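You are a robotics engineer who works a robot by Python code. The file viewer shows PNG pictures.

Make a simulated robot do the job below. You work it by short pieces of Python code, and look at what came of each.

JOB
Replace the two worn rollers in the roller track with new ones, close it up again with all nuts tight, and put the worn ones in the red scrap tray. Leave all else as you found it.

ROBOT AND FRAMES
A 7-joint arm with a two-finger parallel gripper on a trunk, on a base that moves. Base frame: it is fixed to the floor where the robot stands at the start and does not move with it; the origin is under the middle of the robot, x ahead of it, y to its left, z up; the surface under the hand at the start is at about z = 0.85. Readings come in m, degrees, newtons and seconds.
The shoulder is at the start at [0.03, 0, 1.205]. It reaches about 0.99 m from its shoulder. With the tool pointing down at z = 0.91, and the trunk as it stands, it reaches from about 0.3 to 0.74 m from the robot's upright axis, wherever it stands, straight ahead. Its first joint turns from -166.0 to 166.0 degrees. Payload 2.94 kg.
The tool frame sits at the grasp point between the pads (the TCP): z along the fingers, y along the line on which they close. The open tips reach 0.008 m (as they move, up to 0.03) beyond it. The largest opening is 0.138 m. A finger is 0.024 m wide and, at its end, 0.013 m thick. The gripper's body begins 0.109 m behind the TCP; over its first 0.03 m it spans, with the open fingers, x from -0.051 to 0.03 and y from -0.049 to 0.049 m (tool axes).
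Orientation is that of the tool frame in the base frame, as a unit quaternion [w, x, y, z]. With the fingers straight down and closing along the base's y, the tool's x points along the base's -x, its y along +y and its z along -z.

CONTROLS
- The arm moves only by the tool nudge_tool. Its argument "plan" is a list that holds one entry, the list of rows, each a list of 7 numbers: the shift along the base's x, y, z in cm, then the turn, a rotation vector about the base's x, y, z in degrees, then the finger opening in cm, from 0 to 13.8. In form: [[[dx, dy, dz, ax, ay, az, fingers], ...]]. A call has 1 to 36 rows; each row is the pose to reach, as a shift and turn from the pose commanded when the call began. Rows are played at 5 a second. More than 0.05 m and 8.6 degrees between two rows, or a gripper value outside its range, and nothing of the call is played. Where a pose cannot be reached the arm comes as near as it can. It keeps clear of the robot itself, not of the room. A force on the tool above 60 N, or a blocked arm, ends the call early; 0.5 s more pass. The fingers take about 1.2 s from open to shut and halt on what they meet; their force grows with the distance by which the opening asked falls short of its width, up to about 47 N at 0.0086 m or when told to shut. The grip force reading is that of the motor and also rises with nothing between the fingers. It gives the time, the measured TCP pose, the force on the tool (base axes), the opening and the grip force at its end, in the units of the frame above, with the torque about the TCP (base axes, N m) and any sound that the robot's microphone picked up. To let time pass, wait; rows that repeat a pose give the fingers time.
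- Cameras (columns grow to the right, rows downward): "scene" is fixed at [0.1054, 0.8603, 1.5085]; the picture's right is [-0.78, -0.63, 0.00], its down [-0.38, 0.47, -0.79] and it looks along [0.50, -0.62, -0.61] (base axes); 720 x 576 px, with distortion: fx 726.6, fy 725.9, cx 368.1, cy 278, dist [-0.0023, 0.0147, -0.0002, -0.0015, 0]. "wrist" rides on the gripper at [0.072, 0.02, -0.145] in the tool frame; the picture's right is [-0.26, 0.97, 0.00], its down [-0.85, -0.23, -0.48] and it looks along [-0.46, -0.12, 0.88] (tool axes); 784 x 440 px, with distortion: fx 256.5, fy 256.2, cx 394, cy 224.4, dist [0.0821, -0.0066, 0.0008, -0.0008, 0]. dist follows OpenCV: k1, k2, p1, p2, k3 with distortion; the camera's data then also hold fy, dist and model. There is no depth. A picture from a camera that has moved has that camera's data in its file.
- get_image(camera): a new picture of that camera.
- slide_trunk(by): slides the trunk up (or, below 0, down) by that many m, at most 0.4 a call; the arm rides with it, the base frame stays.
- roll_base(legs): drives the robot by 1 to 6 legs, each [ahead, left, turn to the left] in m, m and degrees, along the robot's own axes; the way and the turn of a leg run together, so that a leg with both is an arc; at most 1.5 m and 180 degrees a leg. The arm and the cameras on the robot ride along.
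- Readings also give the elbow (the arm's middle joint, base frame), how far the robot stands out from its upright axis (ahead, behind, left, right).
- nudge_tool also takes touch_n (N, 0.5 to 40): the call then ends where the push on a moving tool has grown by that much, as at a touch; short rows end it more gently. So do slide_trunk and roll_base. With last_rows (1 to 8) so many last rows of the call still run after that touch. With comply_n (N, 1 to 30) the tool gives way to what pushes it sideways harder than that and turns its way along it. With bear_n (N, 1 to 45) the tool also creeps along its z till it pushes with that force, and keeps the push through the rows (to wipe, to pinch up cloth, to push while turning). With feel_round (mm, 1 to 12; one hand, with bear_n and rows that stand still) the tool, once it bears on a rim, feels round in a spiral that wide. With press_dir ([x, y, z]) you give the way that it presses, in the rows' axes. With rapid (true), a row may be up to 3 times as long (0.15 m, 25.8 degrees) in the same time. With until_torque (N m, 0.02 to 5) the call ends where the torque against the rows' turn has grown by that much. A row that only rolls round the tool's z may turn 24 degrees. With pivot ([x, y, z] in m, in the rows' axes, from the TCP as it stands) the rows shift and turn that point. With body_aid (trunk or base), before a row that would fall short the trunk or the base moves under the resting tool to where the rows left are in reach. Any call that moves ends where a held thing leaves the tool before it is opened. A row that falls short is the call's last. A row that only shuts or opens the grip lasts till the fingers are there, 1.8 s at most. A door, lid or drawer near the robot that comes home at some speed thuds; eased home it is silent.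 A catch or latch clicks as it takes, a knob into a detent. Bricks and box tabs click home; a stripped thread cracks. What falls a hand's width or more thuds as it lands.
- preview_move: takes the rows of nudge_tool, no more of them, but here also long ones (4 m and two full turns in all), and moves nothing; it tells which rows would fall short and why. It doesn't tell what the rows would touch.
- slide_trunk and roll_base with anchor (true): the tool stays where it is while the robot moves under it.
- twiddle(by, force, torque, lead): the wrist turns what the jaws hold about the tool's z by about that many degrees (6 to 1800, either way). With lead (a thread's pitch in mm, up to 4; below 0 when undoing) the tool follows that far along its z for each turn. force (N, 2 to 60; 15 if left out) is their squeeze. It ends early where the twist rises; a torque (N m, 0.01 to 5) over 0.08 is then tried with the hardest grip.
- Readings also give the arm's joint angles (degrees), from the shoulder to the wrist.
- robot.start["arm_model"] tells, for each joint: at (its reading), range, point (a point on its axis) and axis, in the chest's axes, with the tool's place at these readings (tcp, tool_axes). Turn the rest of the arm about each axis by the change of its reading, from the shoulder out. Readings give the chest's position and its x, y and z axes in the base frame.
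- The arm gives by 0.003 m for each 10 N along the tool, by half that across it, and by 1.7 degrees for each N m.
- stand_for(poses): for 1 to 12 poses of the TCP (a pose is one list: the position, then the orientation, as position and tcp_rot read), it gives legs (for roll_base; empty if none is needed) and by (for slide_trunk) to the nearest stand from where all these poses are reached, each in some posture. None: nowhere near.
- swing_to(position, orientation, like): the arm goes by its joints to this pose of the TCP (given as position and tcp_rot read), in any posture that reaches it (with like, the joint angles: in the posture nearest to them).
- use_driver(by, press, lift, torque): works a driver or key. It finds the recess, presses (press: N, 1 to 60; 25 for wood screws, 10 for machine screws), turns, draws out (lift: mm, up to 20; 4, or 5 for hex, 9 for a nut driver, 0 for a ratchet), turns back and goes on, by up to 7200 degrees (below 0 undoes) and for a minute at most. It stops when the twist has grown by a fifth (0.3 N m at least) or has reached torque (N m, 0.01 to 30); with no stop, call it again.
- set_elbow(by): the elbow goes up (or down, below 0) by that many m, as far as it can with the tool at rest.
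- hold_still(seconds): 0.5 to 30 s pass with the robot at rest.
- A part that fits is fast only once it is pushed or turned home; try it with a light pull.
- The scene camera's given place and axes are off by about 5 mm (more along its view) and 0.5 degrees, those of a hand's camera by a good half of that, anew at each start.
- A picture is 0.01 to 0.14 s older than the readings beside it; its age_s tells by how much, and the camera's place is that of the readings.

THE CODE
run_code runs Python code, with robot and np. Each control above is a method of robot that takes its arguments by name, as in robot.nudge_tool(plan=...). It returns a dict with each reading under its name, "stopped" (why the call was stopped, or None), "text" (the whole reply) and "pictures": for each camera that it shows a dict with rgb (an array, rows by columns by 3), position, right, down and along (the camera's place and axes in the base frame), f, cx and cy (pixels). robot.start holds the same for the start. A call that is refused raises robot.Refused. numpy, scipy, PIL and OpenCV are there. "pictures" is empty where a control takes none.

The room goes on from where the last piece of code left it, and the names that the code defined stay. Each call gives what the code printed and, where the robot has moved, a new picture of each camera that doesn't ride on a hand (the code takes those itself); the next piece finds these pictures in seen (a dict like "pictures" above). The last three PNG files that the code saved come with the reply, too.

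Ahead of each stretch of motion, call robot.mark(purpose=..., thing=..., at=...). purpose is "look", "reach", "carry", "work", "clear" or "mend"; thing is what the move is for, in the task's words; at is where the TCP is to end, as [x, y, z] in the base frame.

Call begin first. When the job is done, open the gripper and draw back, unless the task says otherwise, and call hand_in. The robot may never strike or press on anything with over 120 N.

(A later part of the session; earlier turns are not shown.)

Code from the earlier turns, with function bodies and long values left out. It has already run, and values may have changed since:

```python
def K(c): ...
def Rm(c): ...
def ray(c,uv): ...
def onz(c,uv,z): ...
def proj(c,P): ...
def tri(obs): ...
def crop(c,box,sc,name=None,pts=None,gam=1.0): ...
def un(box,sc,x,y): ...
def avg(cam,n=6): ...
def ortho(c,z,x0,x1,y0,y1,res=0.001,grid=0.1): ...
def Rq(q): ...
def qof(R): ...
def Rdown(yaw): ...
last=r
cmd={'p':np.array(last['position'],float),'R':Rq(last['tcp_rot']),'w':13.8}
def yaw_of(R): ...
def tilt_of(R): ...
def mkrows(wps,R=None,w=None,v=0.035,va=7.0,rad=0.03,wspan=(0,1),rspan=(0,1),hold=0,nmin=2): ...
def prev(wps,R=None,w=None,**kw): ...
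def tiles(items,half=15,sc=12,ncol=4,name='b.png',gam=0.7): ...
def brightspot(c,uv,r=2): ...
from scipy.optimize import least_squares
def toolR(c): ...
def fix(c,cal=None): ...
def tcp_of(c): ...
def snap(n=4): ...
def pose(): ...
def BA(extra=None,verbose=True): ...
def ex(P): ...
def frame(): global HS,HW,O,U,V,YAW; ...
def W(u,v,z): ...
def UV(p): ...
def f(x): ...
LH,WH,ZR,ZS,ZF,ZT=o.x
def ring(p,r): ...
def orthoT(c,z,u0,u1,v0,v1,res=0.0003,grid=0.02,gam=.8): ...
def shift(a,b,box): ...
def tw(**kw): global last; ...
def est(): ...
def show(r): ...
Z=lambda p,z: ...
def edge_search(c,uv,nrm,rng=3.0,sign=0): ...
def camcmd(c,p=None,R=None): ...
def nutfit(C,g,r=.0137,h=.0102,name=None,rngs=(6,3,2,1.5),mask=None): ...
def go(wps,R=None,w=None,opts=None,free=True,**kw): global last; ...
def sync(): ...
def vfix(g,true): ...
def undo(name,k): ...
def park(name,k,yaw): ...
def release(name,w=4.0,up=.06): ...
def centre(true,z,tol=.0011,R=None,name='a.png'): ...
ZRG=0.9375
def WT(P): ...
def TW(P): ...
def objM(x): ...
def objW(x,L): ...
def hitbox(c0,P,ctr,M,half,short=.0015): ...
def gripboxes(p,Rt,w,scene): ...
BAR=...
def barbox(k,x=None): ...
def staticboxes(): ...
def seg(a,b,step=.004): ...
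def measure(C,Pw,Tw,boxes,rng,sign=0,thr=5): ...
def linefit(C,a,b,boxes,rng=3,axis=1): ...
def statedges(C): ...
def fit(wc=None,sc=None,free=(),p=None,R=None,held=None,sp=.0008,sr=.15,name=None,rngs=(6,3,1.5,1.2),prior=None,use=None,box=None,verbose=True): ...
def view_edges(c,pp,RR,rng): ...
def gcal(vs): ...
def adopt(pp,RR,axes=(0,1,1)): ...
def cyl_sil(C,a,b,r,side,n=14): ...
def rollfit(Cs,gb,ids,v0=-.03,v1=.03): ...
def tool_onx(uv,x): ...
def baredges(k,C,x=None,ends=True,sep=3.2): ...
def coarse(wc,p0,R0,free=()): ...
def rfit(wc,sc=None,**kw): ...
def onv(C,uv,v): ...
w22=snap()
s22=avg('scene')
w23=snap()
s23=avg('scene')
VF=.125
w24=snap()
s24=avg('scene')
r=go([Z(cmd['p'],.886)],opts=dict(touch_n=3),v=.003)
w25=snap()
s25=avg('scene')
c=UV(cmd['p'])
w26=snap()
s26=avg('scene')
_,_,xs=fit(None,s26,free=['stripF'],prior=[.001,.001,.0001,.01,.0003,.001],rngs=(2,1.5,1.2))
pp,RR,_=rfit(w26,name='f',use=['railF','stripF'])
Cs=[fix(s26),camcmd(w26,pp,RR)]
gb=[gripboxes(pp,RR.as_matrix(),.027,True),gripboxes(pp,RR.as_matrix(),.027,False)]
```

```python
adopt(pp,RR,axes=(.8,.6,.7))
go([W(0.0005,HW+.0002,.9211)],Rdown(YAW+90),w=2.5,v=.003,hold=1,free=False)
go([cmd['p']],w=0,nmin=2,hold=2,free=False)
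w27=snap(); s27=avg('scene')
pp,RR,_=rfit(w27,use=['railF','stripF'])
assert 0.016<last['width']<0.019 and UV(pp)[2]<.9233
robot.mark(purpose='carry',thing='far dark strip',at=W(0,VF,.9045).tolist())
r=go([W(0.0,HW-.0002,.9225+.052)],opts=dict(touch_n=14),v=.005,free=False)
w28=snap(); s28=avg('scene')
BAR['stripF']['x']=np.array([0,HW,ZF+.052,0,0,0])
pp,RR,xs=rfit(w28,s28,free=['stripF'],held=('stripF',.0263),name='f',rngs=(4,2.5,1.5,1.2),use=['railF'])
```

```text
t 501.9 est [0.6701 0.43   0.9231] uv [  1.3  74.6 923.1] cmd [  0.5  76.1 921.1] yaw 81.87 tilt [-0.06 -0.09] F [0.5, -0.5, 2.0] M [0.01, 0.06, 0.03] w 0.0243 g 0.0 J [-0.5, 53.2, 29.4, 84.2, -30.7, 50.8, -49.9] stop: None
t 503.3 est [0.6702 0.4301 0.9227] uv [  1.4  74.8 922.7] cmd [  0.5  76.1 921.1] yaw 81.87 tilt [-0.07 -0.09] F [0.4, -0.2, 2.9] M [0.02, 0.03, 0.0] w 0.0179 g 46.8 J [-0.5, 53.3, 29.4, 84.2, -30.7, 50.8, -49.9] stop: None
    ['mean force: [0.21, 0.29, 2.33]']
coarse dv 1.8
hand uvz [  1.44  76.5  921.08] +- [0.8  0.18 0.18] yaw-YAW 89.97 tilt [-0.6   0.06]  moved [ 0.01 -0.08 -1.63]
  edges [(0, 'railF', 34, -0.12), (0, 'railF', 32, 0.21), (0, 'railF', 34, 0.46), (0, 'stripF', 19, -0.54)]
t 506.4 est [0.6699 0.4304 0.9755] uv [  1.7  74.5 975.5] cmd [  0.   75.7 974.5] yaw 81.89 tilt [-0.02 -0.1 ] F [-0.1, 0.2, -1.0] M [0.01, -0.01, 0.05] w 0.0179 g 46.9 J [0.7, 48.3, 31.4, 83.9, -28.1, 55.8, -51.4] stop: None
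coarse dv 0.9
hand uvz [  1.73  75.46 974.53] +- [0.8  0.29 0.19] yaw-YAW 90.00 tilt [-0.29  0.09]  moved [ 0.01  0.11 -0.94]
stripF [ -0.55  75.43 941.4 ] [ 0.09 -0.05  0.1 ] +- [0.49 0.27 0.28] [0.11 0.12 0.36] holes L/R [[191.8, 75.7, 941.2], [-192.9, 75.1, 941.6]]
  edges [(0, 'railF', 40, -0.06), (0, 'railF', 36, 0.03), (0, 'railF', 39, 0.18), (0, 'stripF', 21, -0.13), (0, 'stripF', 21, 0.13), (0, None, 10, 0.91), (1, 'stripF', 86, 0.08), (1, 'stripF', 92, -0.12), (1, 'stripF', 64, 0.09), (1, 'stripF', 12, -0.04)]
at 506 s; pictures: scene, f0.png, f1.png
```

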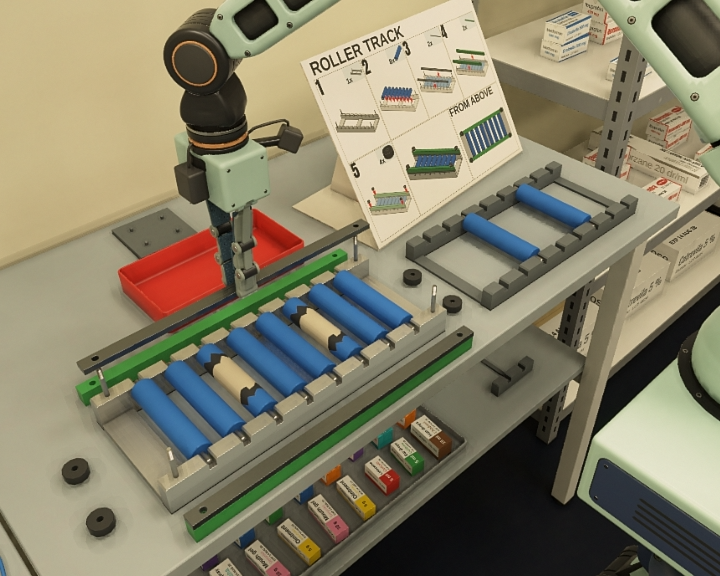

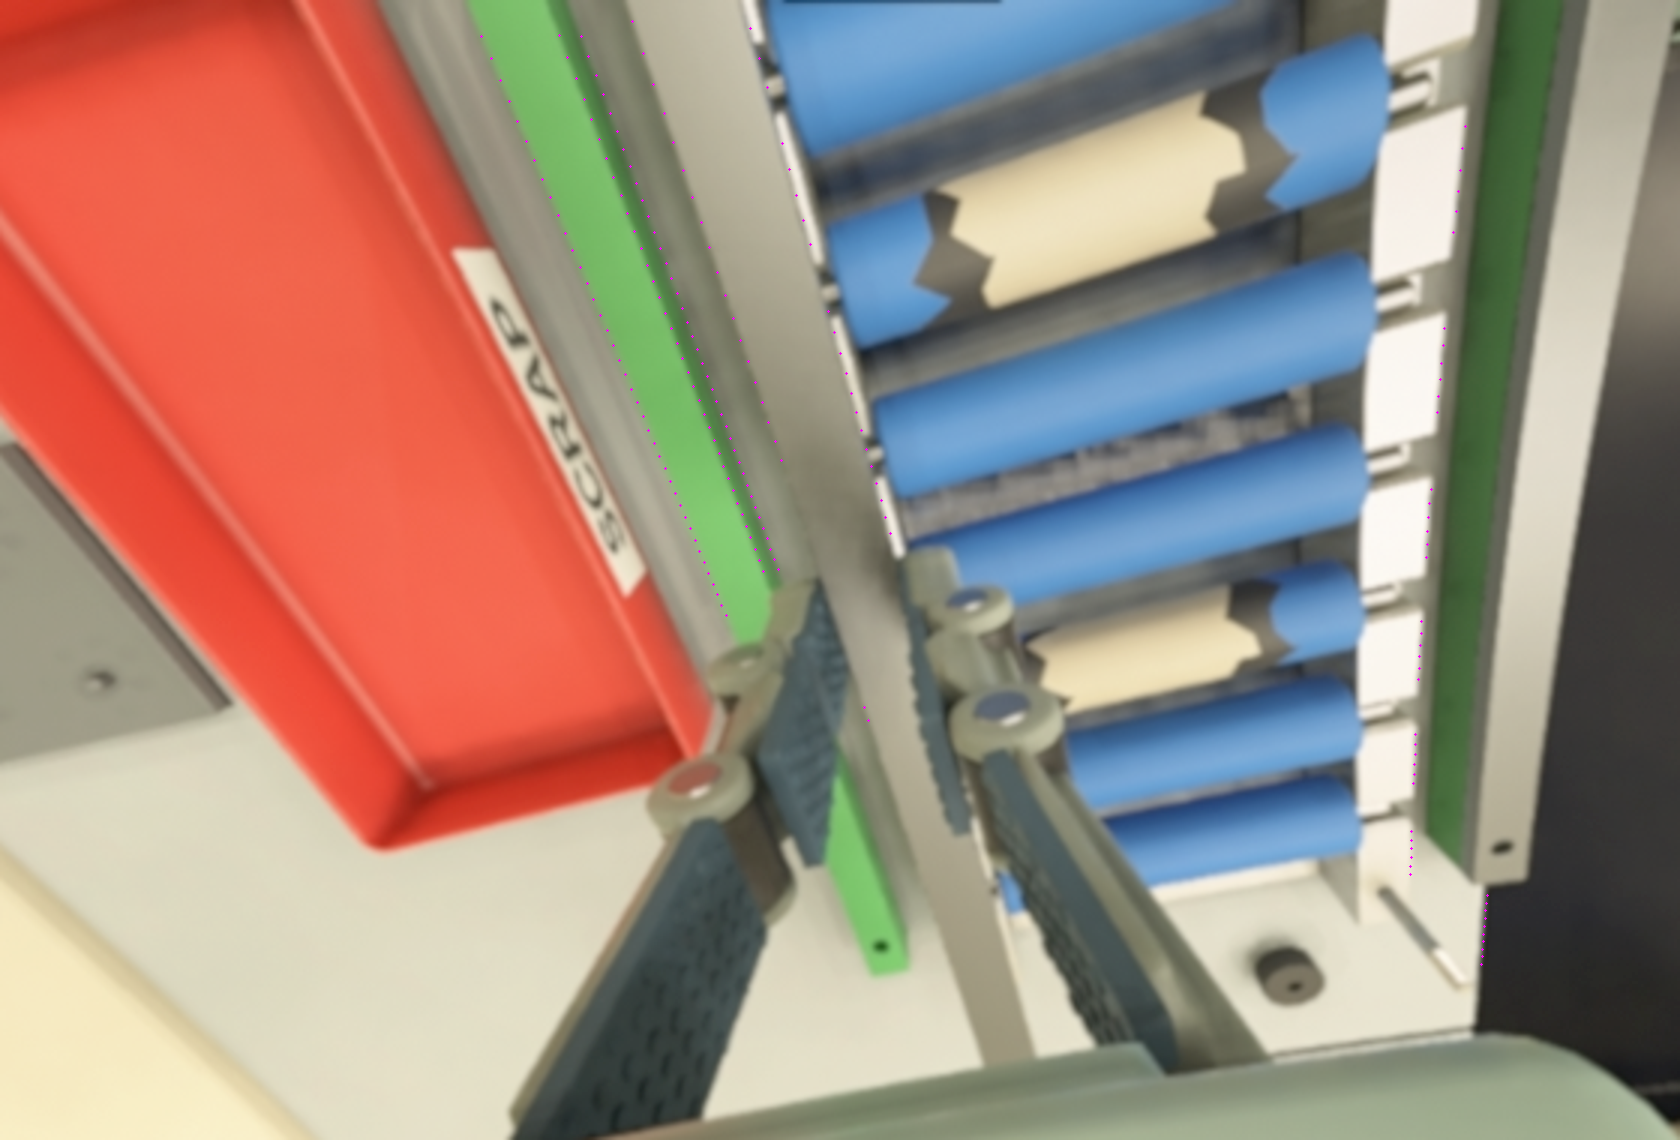

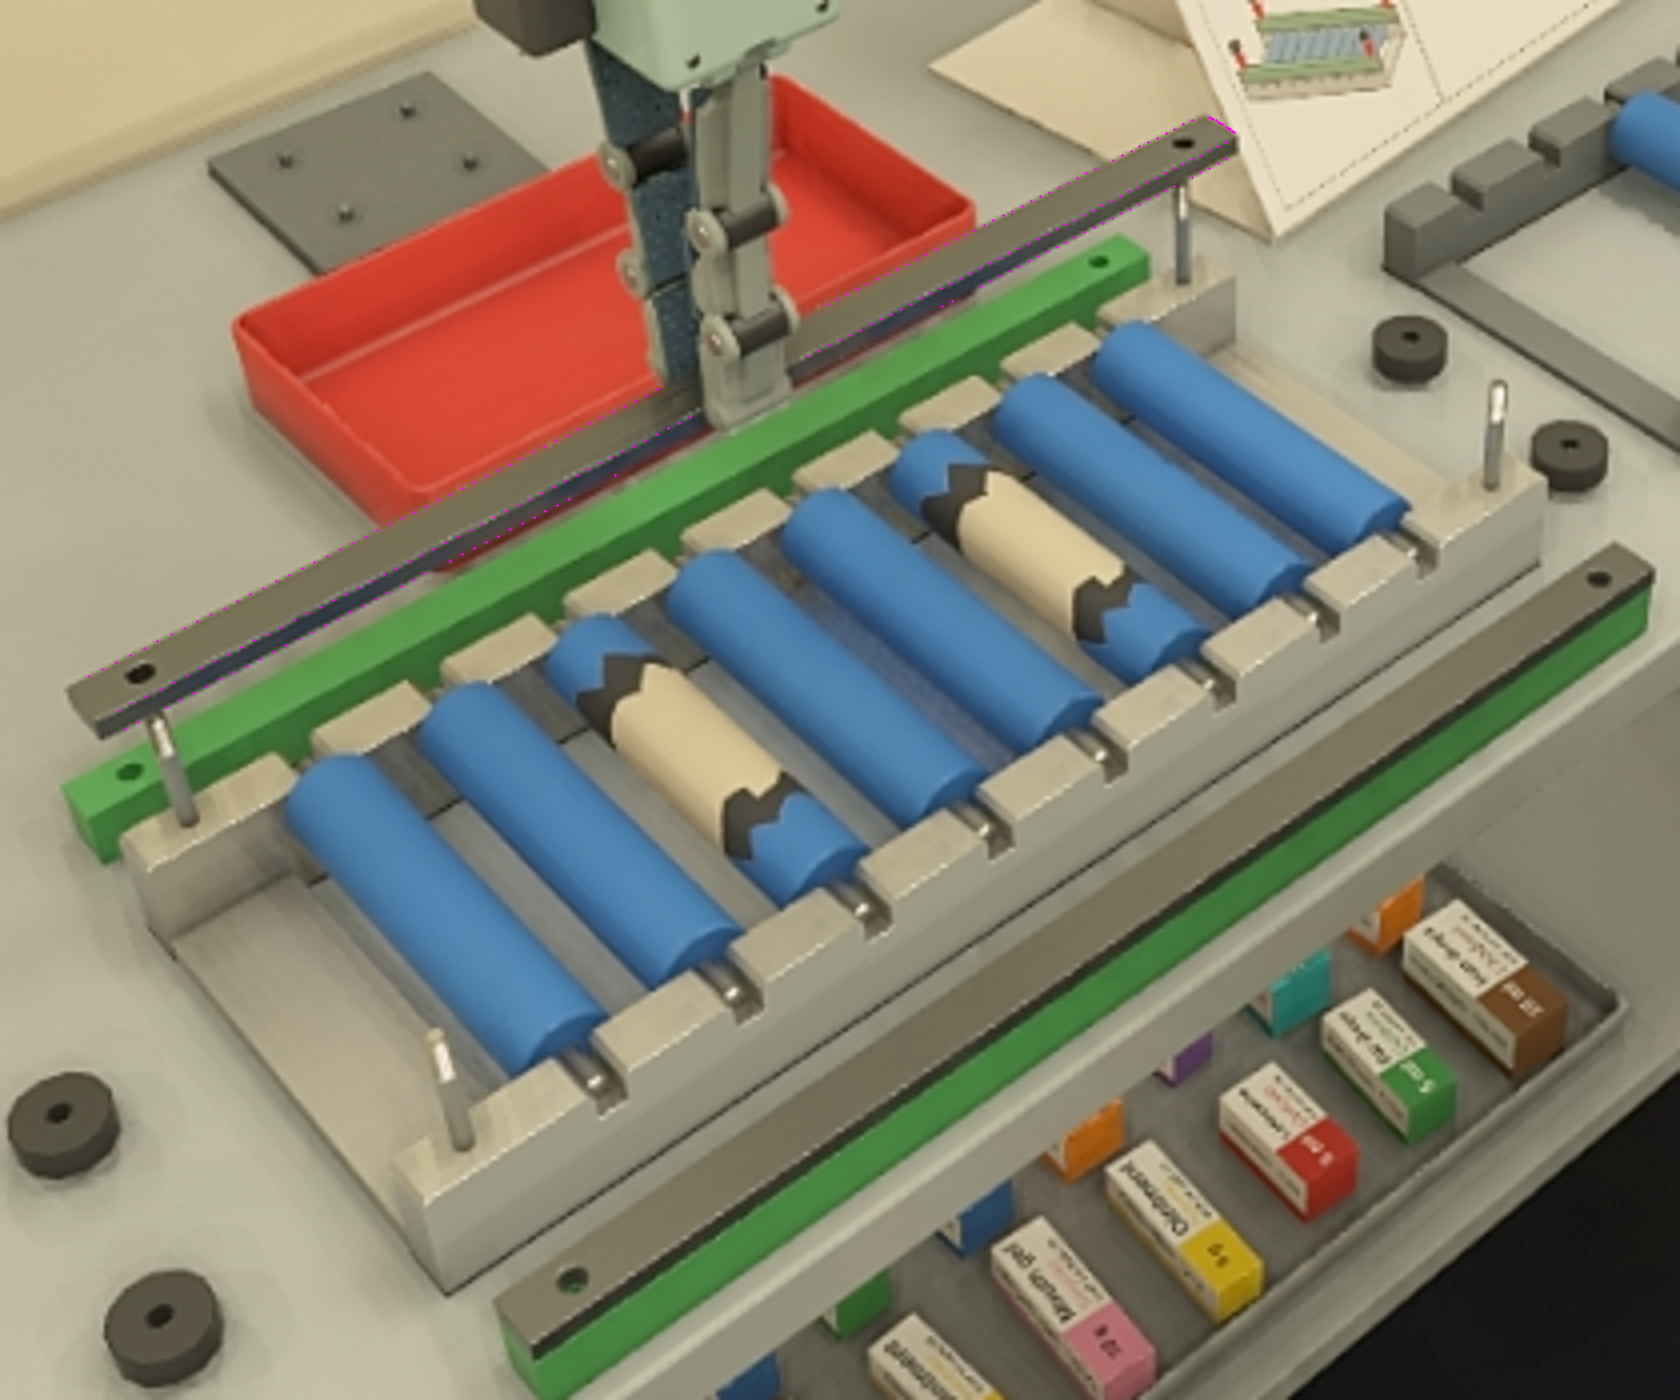

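```python
p28,R28=pp,RR
adopt(pp,RR,axes=(.5,.7,.7))
r=go([W(0.001,.1252,cmd['p'][2]),W(0.001,.1252,.911)],Rdown(YAW+90),rad=.010,v=.02)
r=go([Z(cmd['p'],.900)],opts=dict(touch_n=3),v=.003)
assert r['stopped']
w29=snap(); s29=avg('scene')
BAR['stripF']['x']=np.array([-.001,.1252,ZT+BAR['railF']['h'],0,0,0])
pp,RR,xs=rfit(w29,s29,free=['stripF'],held=('stripF',.026),use=[])
BAR['stripF']['x']=xs['stripF']
# roller ends, from the scene picture
def endfit(C,a,ax,r,sgn,boxes,rng=3):
    """shift along ax of the end circle centred at a (upper arc only)"""
    e2=np.cross(ax,[0,0,1.]); an=np.radians(np.linspace(-48,48,15)); t=0
    for r_ in (rng,1.5):
        P=a+t*ax+r*(np.outer(np.cos(an),[0,0,1])+np.outer(np.sin(an),e2)); T=-np.outer(np.sin(an),[0,0,1])+np.outer(np.cos(an),e2)
        E,n,ok,d=measure(C,P,T,boxes,r_)
        if ok.sum()<4: return np.nan
        o=least_squares(lambda x:((proj(C,P+x[0]*ax)-E)*n).sum(1)[ok],[0.],x_scale=.001,loss='cauchy',f_scale=.3); t+=o.x[0]
    return t
S29=fix(s29)
for u in (np.arange(8)-3.5)*.044+.0006:
    print(round(u*1000),[round(1000*(s*.065+endfit(C,W(u,s*.065,.8815),V,.015,s,[])),2) for C in (S29,camcmd(w28,p28,R28)) for s in (-1,1)])
```

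```text
t 508.3 est [0.7216 0.4245 0.9124] uv [  3.1 126.5 912.4] cmd [  1.3 125.4 911.2] yaw 81.90 tilt [-0.1  -0.11] F [0.5, 0.0, -2.4] M [0.02, -0.02, 0.0] w 0.0179 g 45.9 J [-2.3, 60.6, 28.5, 70.0, -30.0, 56.6, -54.8] stop: None
t 510.1 est [0.721  0.4227 0.9048] uv [  1.3 126.1 904.8] cmd [  1.3 125.4 904.8] yaw 81.90 tilt [-0.03 -0.11] F [-1.2, 0.4, 0.1] M [-0.03, 0.01, 0.04] w 0.0179 g 46.6 J [-2.4, 61.3, 28.2, 70.0, -30.1, 55.9, -54.7] stop: stopped in row 7: the force on the tool changed by as much as was asked; the commanded pose now lies on the row's line, as far along as the tool got
    ["stopped in row 7: the force on the tool changed by as much as was asked; the commanded pose now lies on the row's line, as far along as the tool got"]
coarse dv 1.2
hand uvz [  1.25 127.06 904.81] +- [0.8  0.41 0.36] yaw-YAW 90.04 tilt [-0.03 -0.14]  moved [-0.03 -0.24  0.01]
stripF [  0.74 125.4  871.29] [ 0.19 -0.17 -0.06] +- [0.61 0.39 0.38] [0.16 0.16 0.38] holes L/R [[193.1, 126.0, 870.7], [-191.6, 124.8, 871.9]]
  edges [(0, 'stripF', 24, -0.14), (1, 'stripF', 78, 0.08), (1, 'stripF', 91, -0.15), (1, 'stripF', 90, 0.06), (1, 'stripF', 13, -0.0)]
-153 [np.float64(-65.29), np.float64(64.32), nan, nan]
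-109 [np.float64(-65.46), np.float64(64.44), nan, np.float64(65.28)]
-65 [np.float64(-65.38), np.float64(64.33), np.float64(-64.14), np.float64(65.09)]
-21 [np.float64(-65.64), np.float64(64.08), np.float64(-64.34), np.float64(64.92)]
23 [np.float64(-65.53), np.float64(64.09), np.float64(-64.18), np.float64(64.87)]
67 [np.float64(-65.42), np.float64(64.13), np.float64(-64.27), np.float64(68.29)]
111 [np.float64(-65.45), np.float64(64.17), np.float64(-64.19), np.float64(66.4)]
155 [np.float64(-65.52), np.float64(64.15), np.float64(-64.12), np.float64(66.2)]
at 510 s; pictures: scene
```

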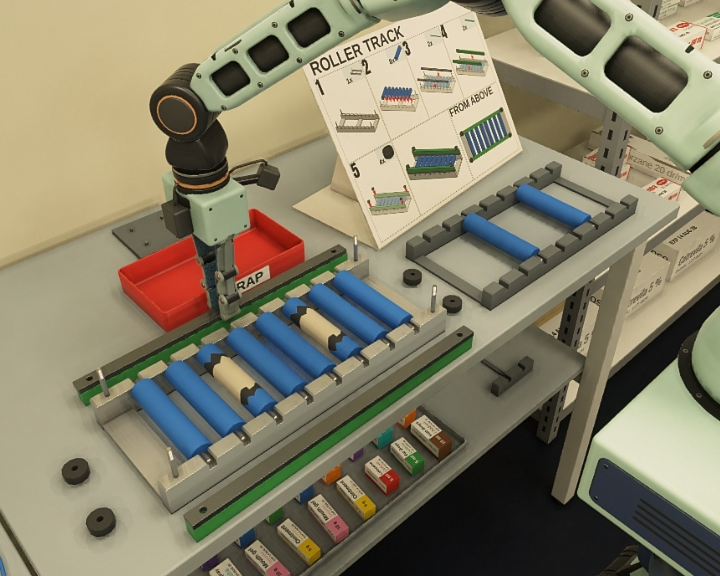

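```python
release('far dark strip',w=2.6)
ZRO=.9027
robot.mark(purpose='reach',thing='left worn roller',at=W(.0665,0,ZRO).tolist())
c=UV(cmd['p'])
go([W(c[0],c[1],.96),W(.0665,0,.96),W(.0665,0,.911)],Rdown(YAW+90),w=13.8,wspan=(.2,.75),rad=.03,v=.03,hold=2)
w30=snap(); s30=avg('scene')
_,_,xs=fit(None,s30,free=['stripF'],prior=[.001,.001,.0003,.01,.001,.001],rngs=(2,1.5,1.2)); BAR['stripF']['x']=xs['stripF']
pp,RR,_=rfit(w30,name='f',use=[])
C=camcmd(w30,pp,RR)
print([round(1000*(s*.065+endfit(C,W(.0665,s*.065,.881),V,.015,s,[])),2) for s in (-1,1)])
```

```text
t 510.9 est [0.7213 0.4235 0.9048] uv [  2.2 126.2 904.8] cmd [  1.3 125.4 904.8] yaw 81.91 tilt [-0.06 -0.13] F [-0.4, 0.2, -0.8] M [-0.03, 0.03, 0.0] w 0.0259 g 0.0 J [-2.4, 61.2, 28.2, 70.2, -30.1, 55.8, -54.6] stop: None
    ['mean force: [0.35, -0.32, 0.12]']
t 513.4 est [0.6044 0.505  0.9107] uv [ 66.3  -1.  910.7] cmd [ 66.5  -0.1 910.9] yaw 82.16 tilt [0.17 0.02] F [0.4, -0.1, 0.3] M [-0.02, -0.02, -0.02] w 0.138 g 0.1 J [-9.4, 48.8, 27.3, 95.3, -30.2, 43.3, -38.7] stop: None
    ['mean force: [0.07, -0.61, 0.28]']
hand uvz [ 66.34  -0.97 910.72] +- [0.8 0.8 0.8] yaw-YAW 90.27 tilt [0.17 0.02]  moved [0. 0. 0.]
stripF [  1.25 125.02 871.21] [ 0.14 -0.16 -0.06] +- [0.35 0.39 0.28] [0.12 0.06 0.06] holes L/R [[193.6, 125.5, 870.7], [-191.1, 124.5, 871.8]]
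  edges [(0, 'stripF', 28, -0.01), (0, 'stripF', 33, -0.24), (0, 'stripF', 33, 0.21), (0, 'stripF', 13, -0.01)]
coarse dv -0.9
hand uvz [ 66.34  -1.5  909.88] +- [0.8  0.16 0.09] yaw-YAW 90.22 tilt [0.17 0.01]  moved [ 0.    0.37 -0.85]
  edges []
[np.float64(-65.29), np.float64(64.71)]
at 513 s; pictures: scene, f0.png
```

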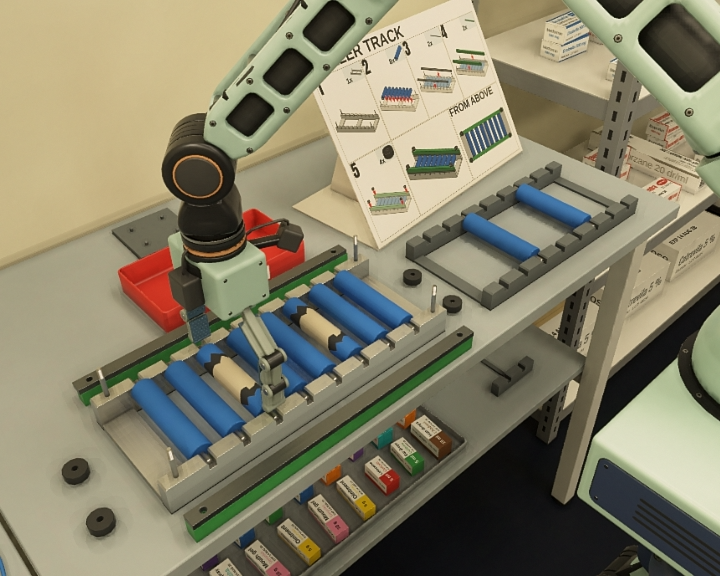

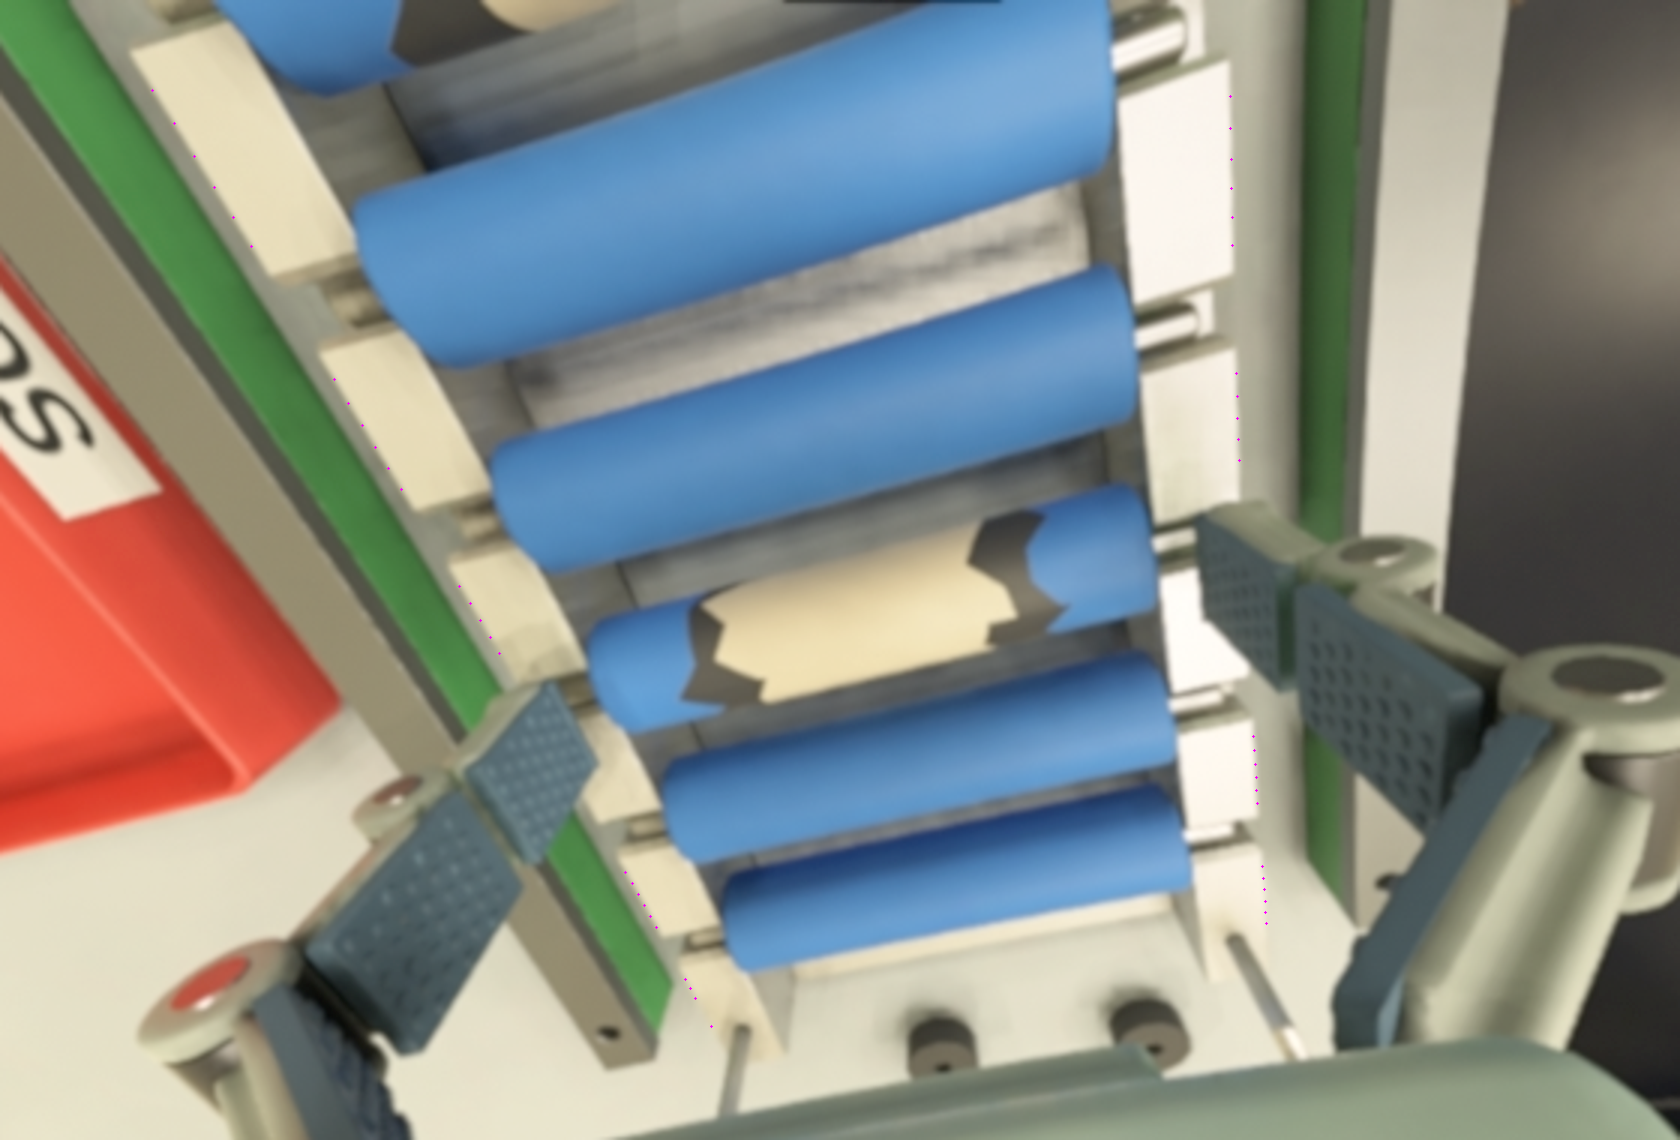

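```python
adopt(pp,RR,axes=(0,.7,.8))
go([W(.0665,-.0003,ZRO)],Rdown(YAW+90),v=.004,hold=1,free=False)
go([cmd['p']],w=11.8,nmin=2,hold=2,free=False)
print(last['width'],last['gripper_force'])
assert .126<last['width']<.132
robot.mark(purpose='carry',thing='left worn roller',at=W(-.05,.222,.888).tolist())
r=go([W(.0665,-.0003,ZRO+.03)],opts=dict(touch_n=10),v=.006,free=False)
w31=snap(); s31=avg('scene')
crop(w31,(100,0,660,380),3,'a.png',gam=.8);
crop(s31,(150,280,330,450),8,'b.png',gam=.8);
TA=W(-.05,.222,.886)
prev([Z(cmd['p'],.97),Z(TA,.97),TA],Rdown(YAW),rad=.03,rspan=(.15,.75))
```

```text
t 514.1 est [0.6057 0.5051 0.9037] uv [ 66.6   0.4 903.7] cmd [ 66.5  -0.3 902.7] yaw 82.12 tilt [0.16 0.06] F [-0.6, 0.1, 0.3] M [-0.01, 0.03, 0.01] w 0.138 g 0.0 J [-9.6, 49.7, 26.9, 94.8, -30.6, 42.8, -38.7] stop: None
t 515.5 est [0.6054 0.5049 0.9042] uv [ 66.4   0.  904.2] cmd [ 66.5  -0.3 902.7] yaw 82.12 tilt [0.08 0.11] F [-1.4, -0.2, 1.6] M [-0.08, -0.09, 0.09] w 0.1301 g 47.0 J [-9.6, 49.7, 27.0, 94.8, -30.5, 42.9, -38.8] stop: None
    ['mean force: [-0.65, -0.42, 0.96]']
0.1301 47.0
t 517.7 est [0.6066 0.5049 0.9331] uv [ 66.5   1.2 933.1] cmd [ 66.5  -0.3 932.7] yaw 82.15 tilt [0.14 0.05] F [-0.1, 0.6, -1.1] M [-0.01, 0.0, 0.0] w 0.1301 g 46.1 J [-8.6, 46.6, 28.4, 94.9, -28.9, 45.7, -39.8] stop: None
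24 every row is in reach
at 518 s; pictures: scene, a.png, b.png
```

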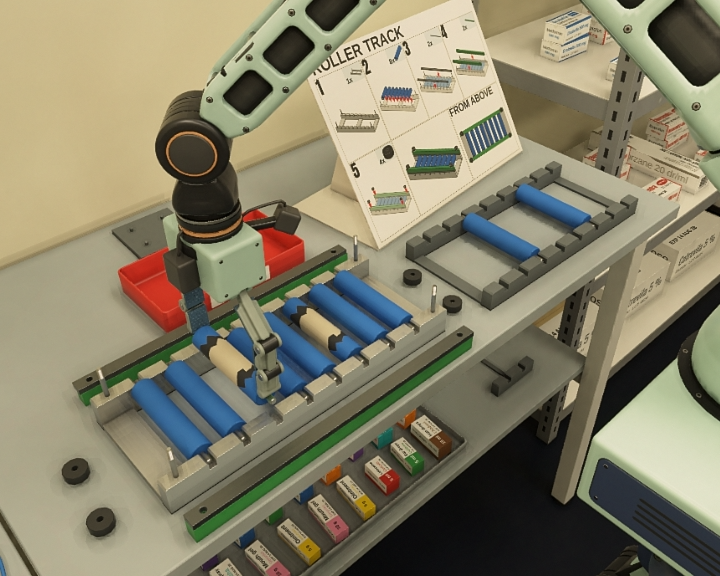

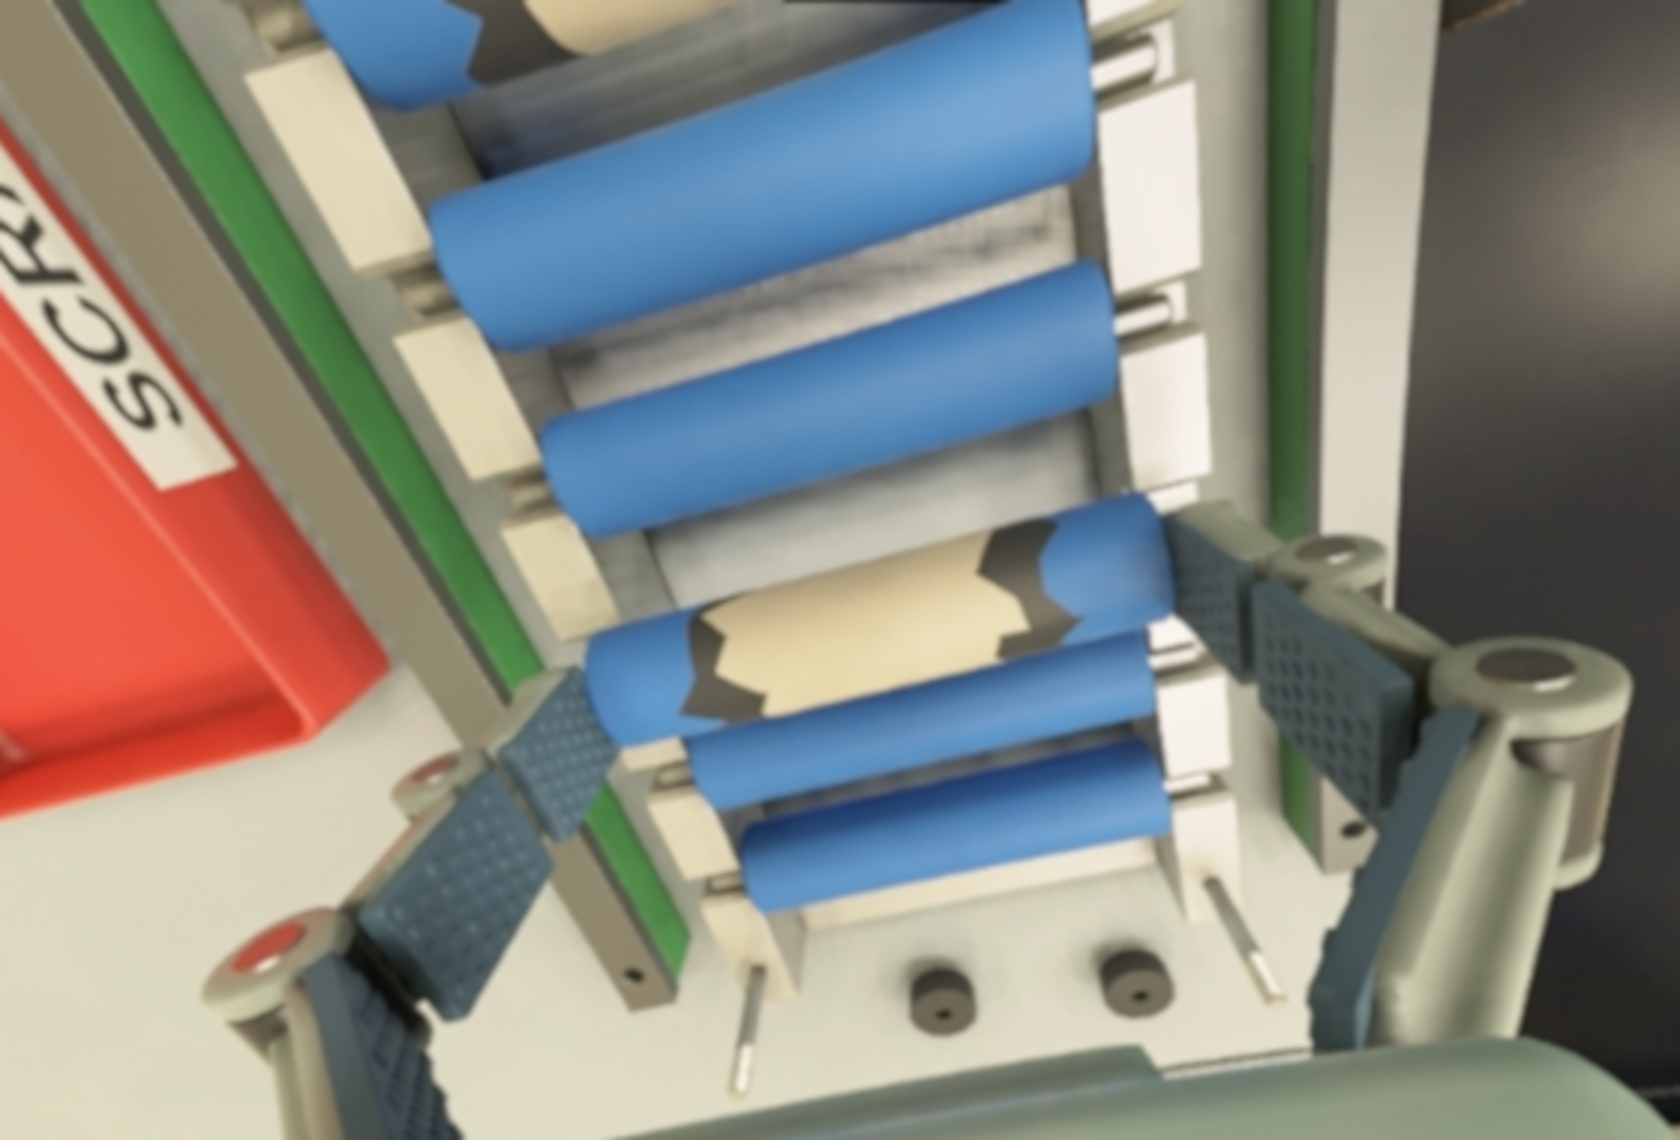

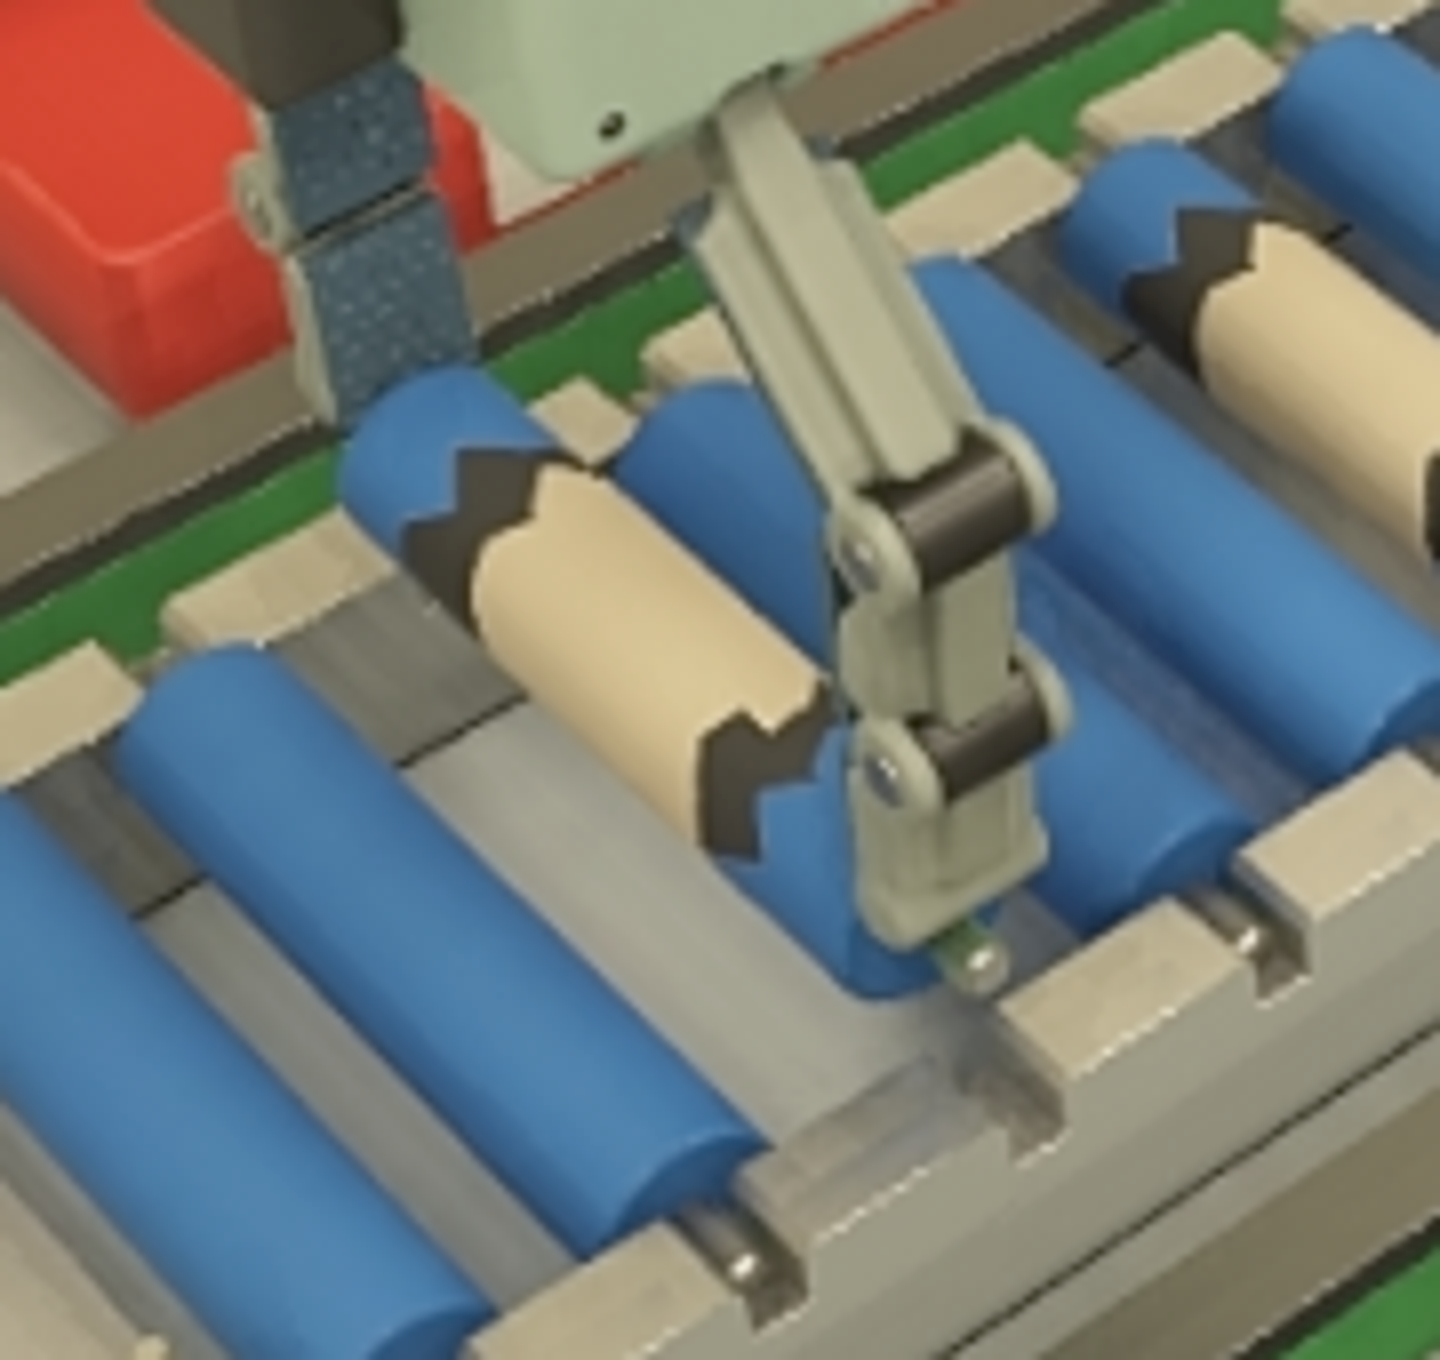

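```python
go([Z(cmd['p'],.955),Z(TA,.955),Z(TA,.897)],Rdown(YAW),rad=.025,rspan=(.08,.78),va=8.2,v=.03)
r=go([Z(cmd['p'],.884)],opts=dict(touch_n=3),v=.003)
w32=snap(); s32=avg('scene')
crop(w32,(100,0,660,380),3,'a.png',gam=.8);
```

```text
t 521.8 est [0.8102 0.3584 0.8978] uv [-49.7 223.5 897.8] cmd [-50.  222.2 897.1] yaw -8.15 tilt [0.13 0.01] F [0.9, -0.3, -1.4] M [0.0, 0.02, -0.01] w 0.1301 g 47.5 J [-9.0, 76.7, 8.6, 32.6, -8.8, 70.9, 14.3] stop: None
t 523.4 est [0.8093 0.3591 0.8892] uv [-49.3 222.5 889.2] cmd [-50.  222.2 889.2] yaw -8.15 tilt [ 0.06 -0.08] F [0.2, -0.4, 1.0] M [-0.1, 0.0, -0.05] w 0.1301 g 47.1 J [-9.1, 77.5, 8.4, 32.5, -8.8, 70.3, 14.4] stop: stopped in row 6: the force on the tool changed by as much as was asked; the commanded pose now lies on the row's line, as far along as the tool got
    ["stopped in row 6: the force on the tool changed by as much as was asked; the commanded pose now lies on the row's line, as far along as the tool got"]
at 523 s; pictures: scene, a.png
```

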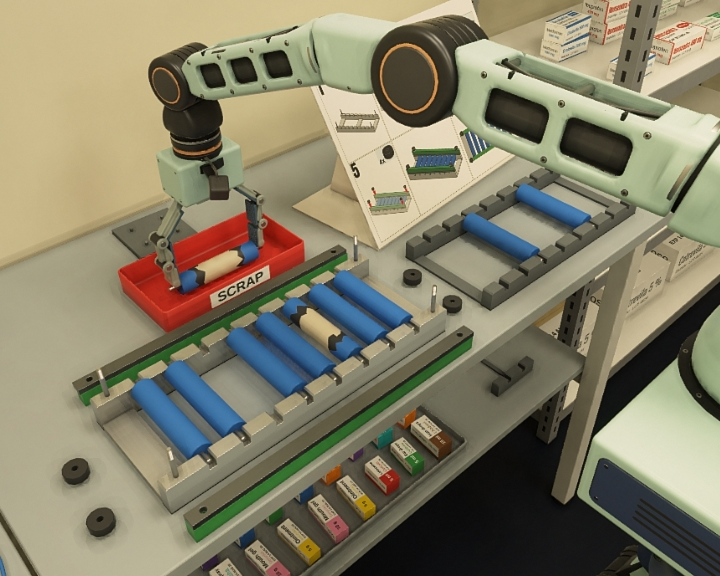

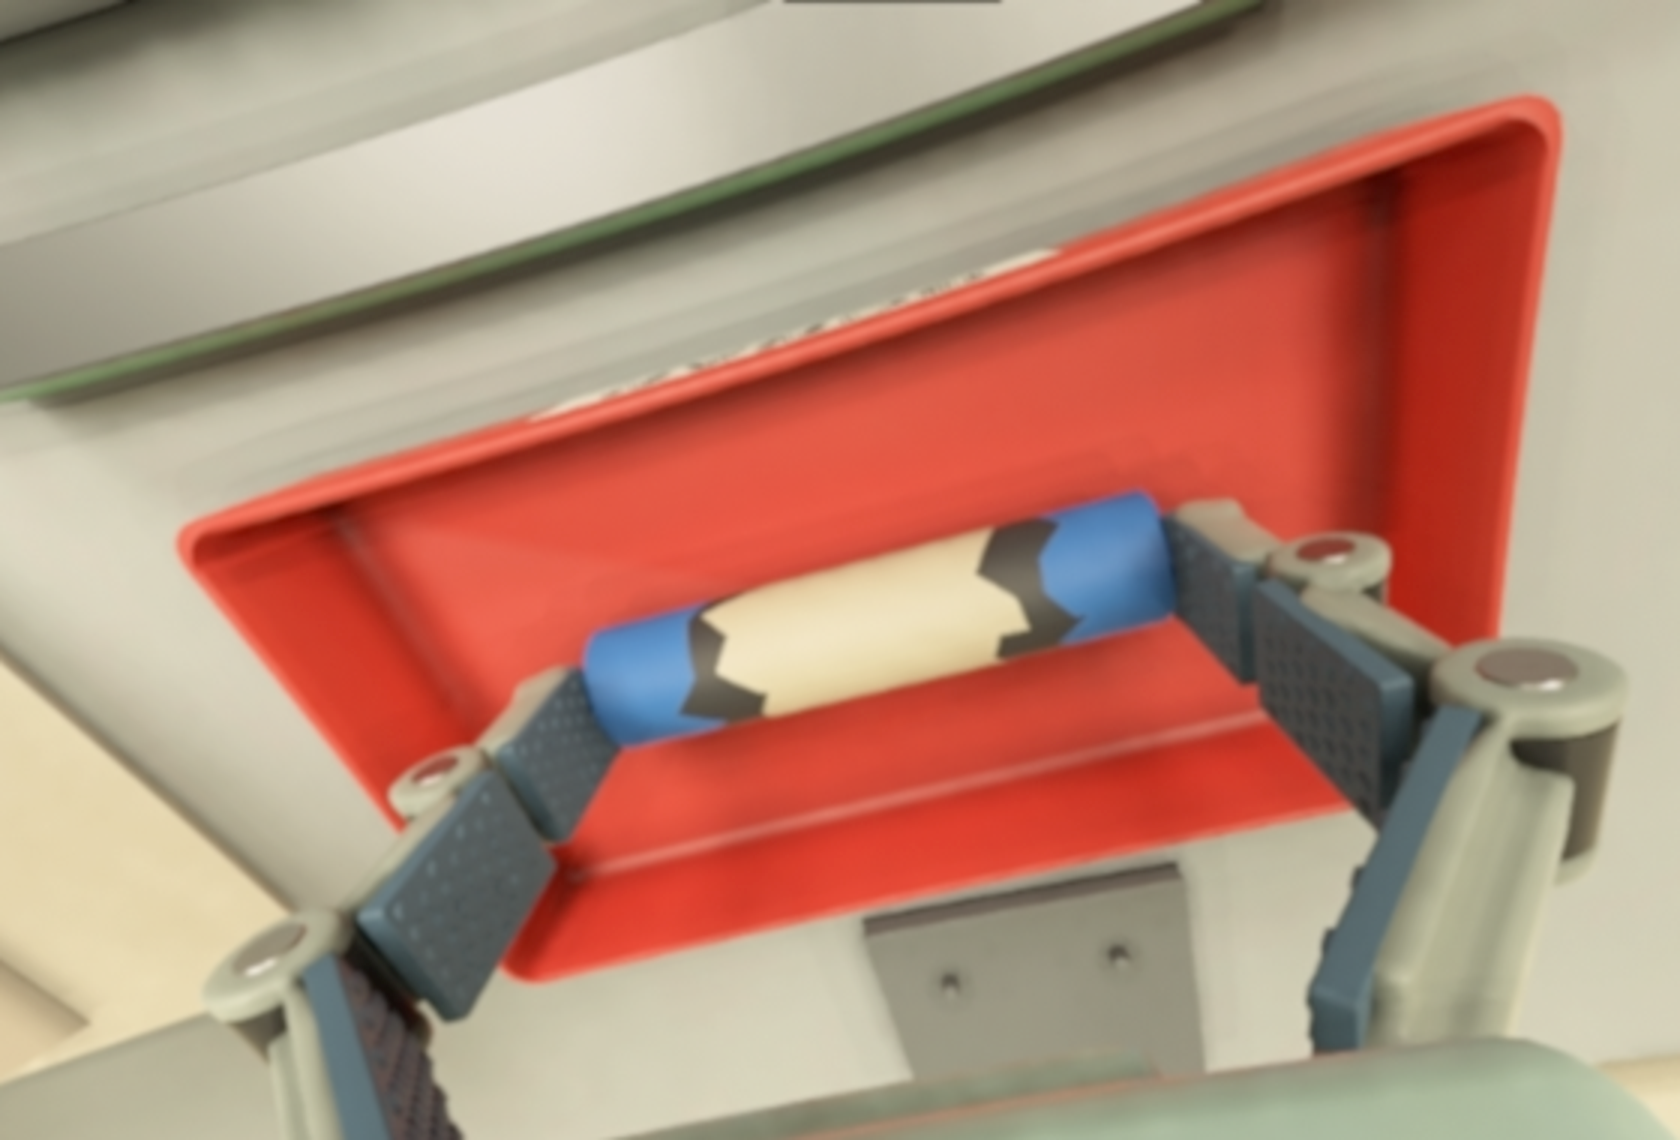

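```python
release('left worn roller',w=13.8)
robot.mark(purpose='reach',thing='right worn roller',at=W(-.0655,0,ZRO).tolist())
go([Z(cmd['p'],.945),W(-.0655,0,.945),W(-.0655,0,.911)],Rdown(YAW+90),rad=.025,rspan=(.15,.9),va=8.2,v=.03,hold=1)
w33=snap(); s33=avg('scene')
pp,RR,_=rfit(w33,name='f',use=[])
C=camcmd(w33,pp,RR)
print([round(1000*(s*.065+endfit(C,W(-.0655,s*.065,.881),V,.015,s,[])),2) for s in (-1,1)])
gb=[gripboxes(pp,RR.as_matrix(),.138,True),gripboxes(pp,RR.as_matrix(),.138,False)]
x=rollfit([fix(s33),C],gb,[1,2,3,4,6,7],-.04,.04)
```

```text
t 524.2 est [0.8094 0.359  0.8891] uv [-49.3 222.6 889.1] cmd [-50.  222.2 889.2] yaw -8.15 tilt [ 0.06 -0.08] F [1.0, -1.0, -0.3] M [0.02, 0.02, -0.02] w 0.1382 g 0.1 J [-9.1, 77.4, 8.4, 32.5, -8.8, 70.3, 14.4] stop: None
    ['mean force: [0.22, 0.27, -0.19]']
t 528.5 est [0.5864 0.3747 0.9119] uv [-65.2  -0.4 911.9] cmd [-65.5  -0.1 911.5] yaw 81.63 tilt [ 0.18 -0.11] F [-0.7, 0.2, 0.0] M [-0.01, 0.0, -0.01] w 0.1382 g 0.1 J [4.1, 42.7, 24.6, 106.4, -28.4, 36.9, -51.5] stop: None
coarse dv -0.0
hand uvz [-65.25   0.09 910.79] +- [0.8  0.16 0.08] yaw-YAW 89.77 tilt [ 0.17 -0.22]  moved [-0.    0.53 -1.13]
  edges []
[np.float64(-65.41), np.float64(64.62)]
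[ 878.96   15.05 -112.19  -67.09  -22.81   21.49  109.77  153.94   -0.
    3.73] 18 0.26257764489212876
at 528 s; pictures: scene, f0.png
```

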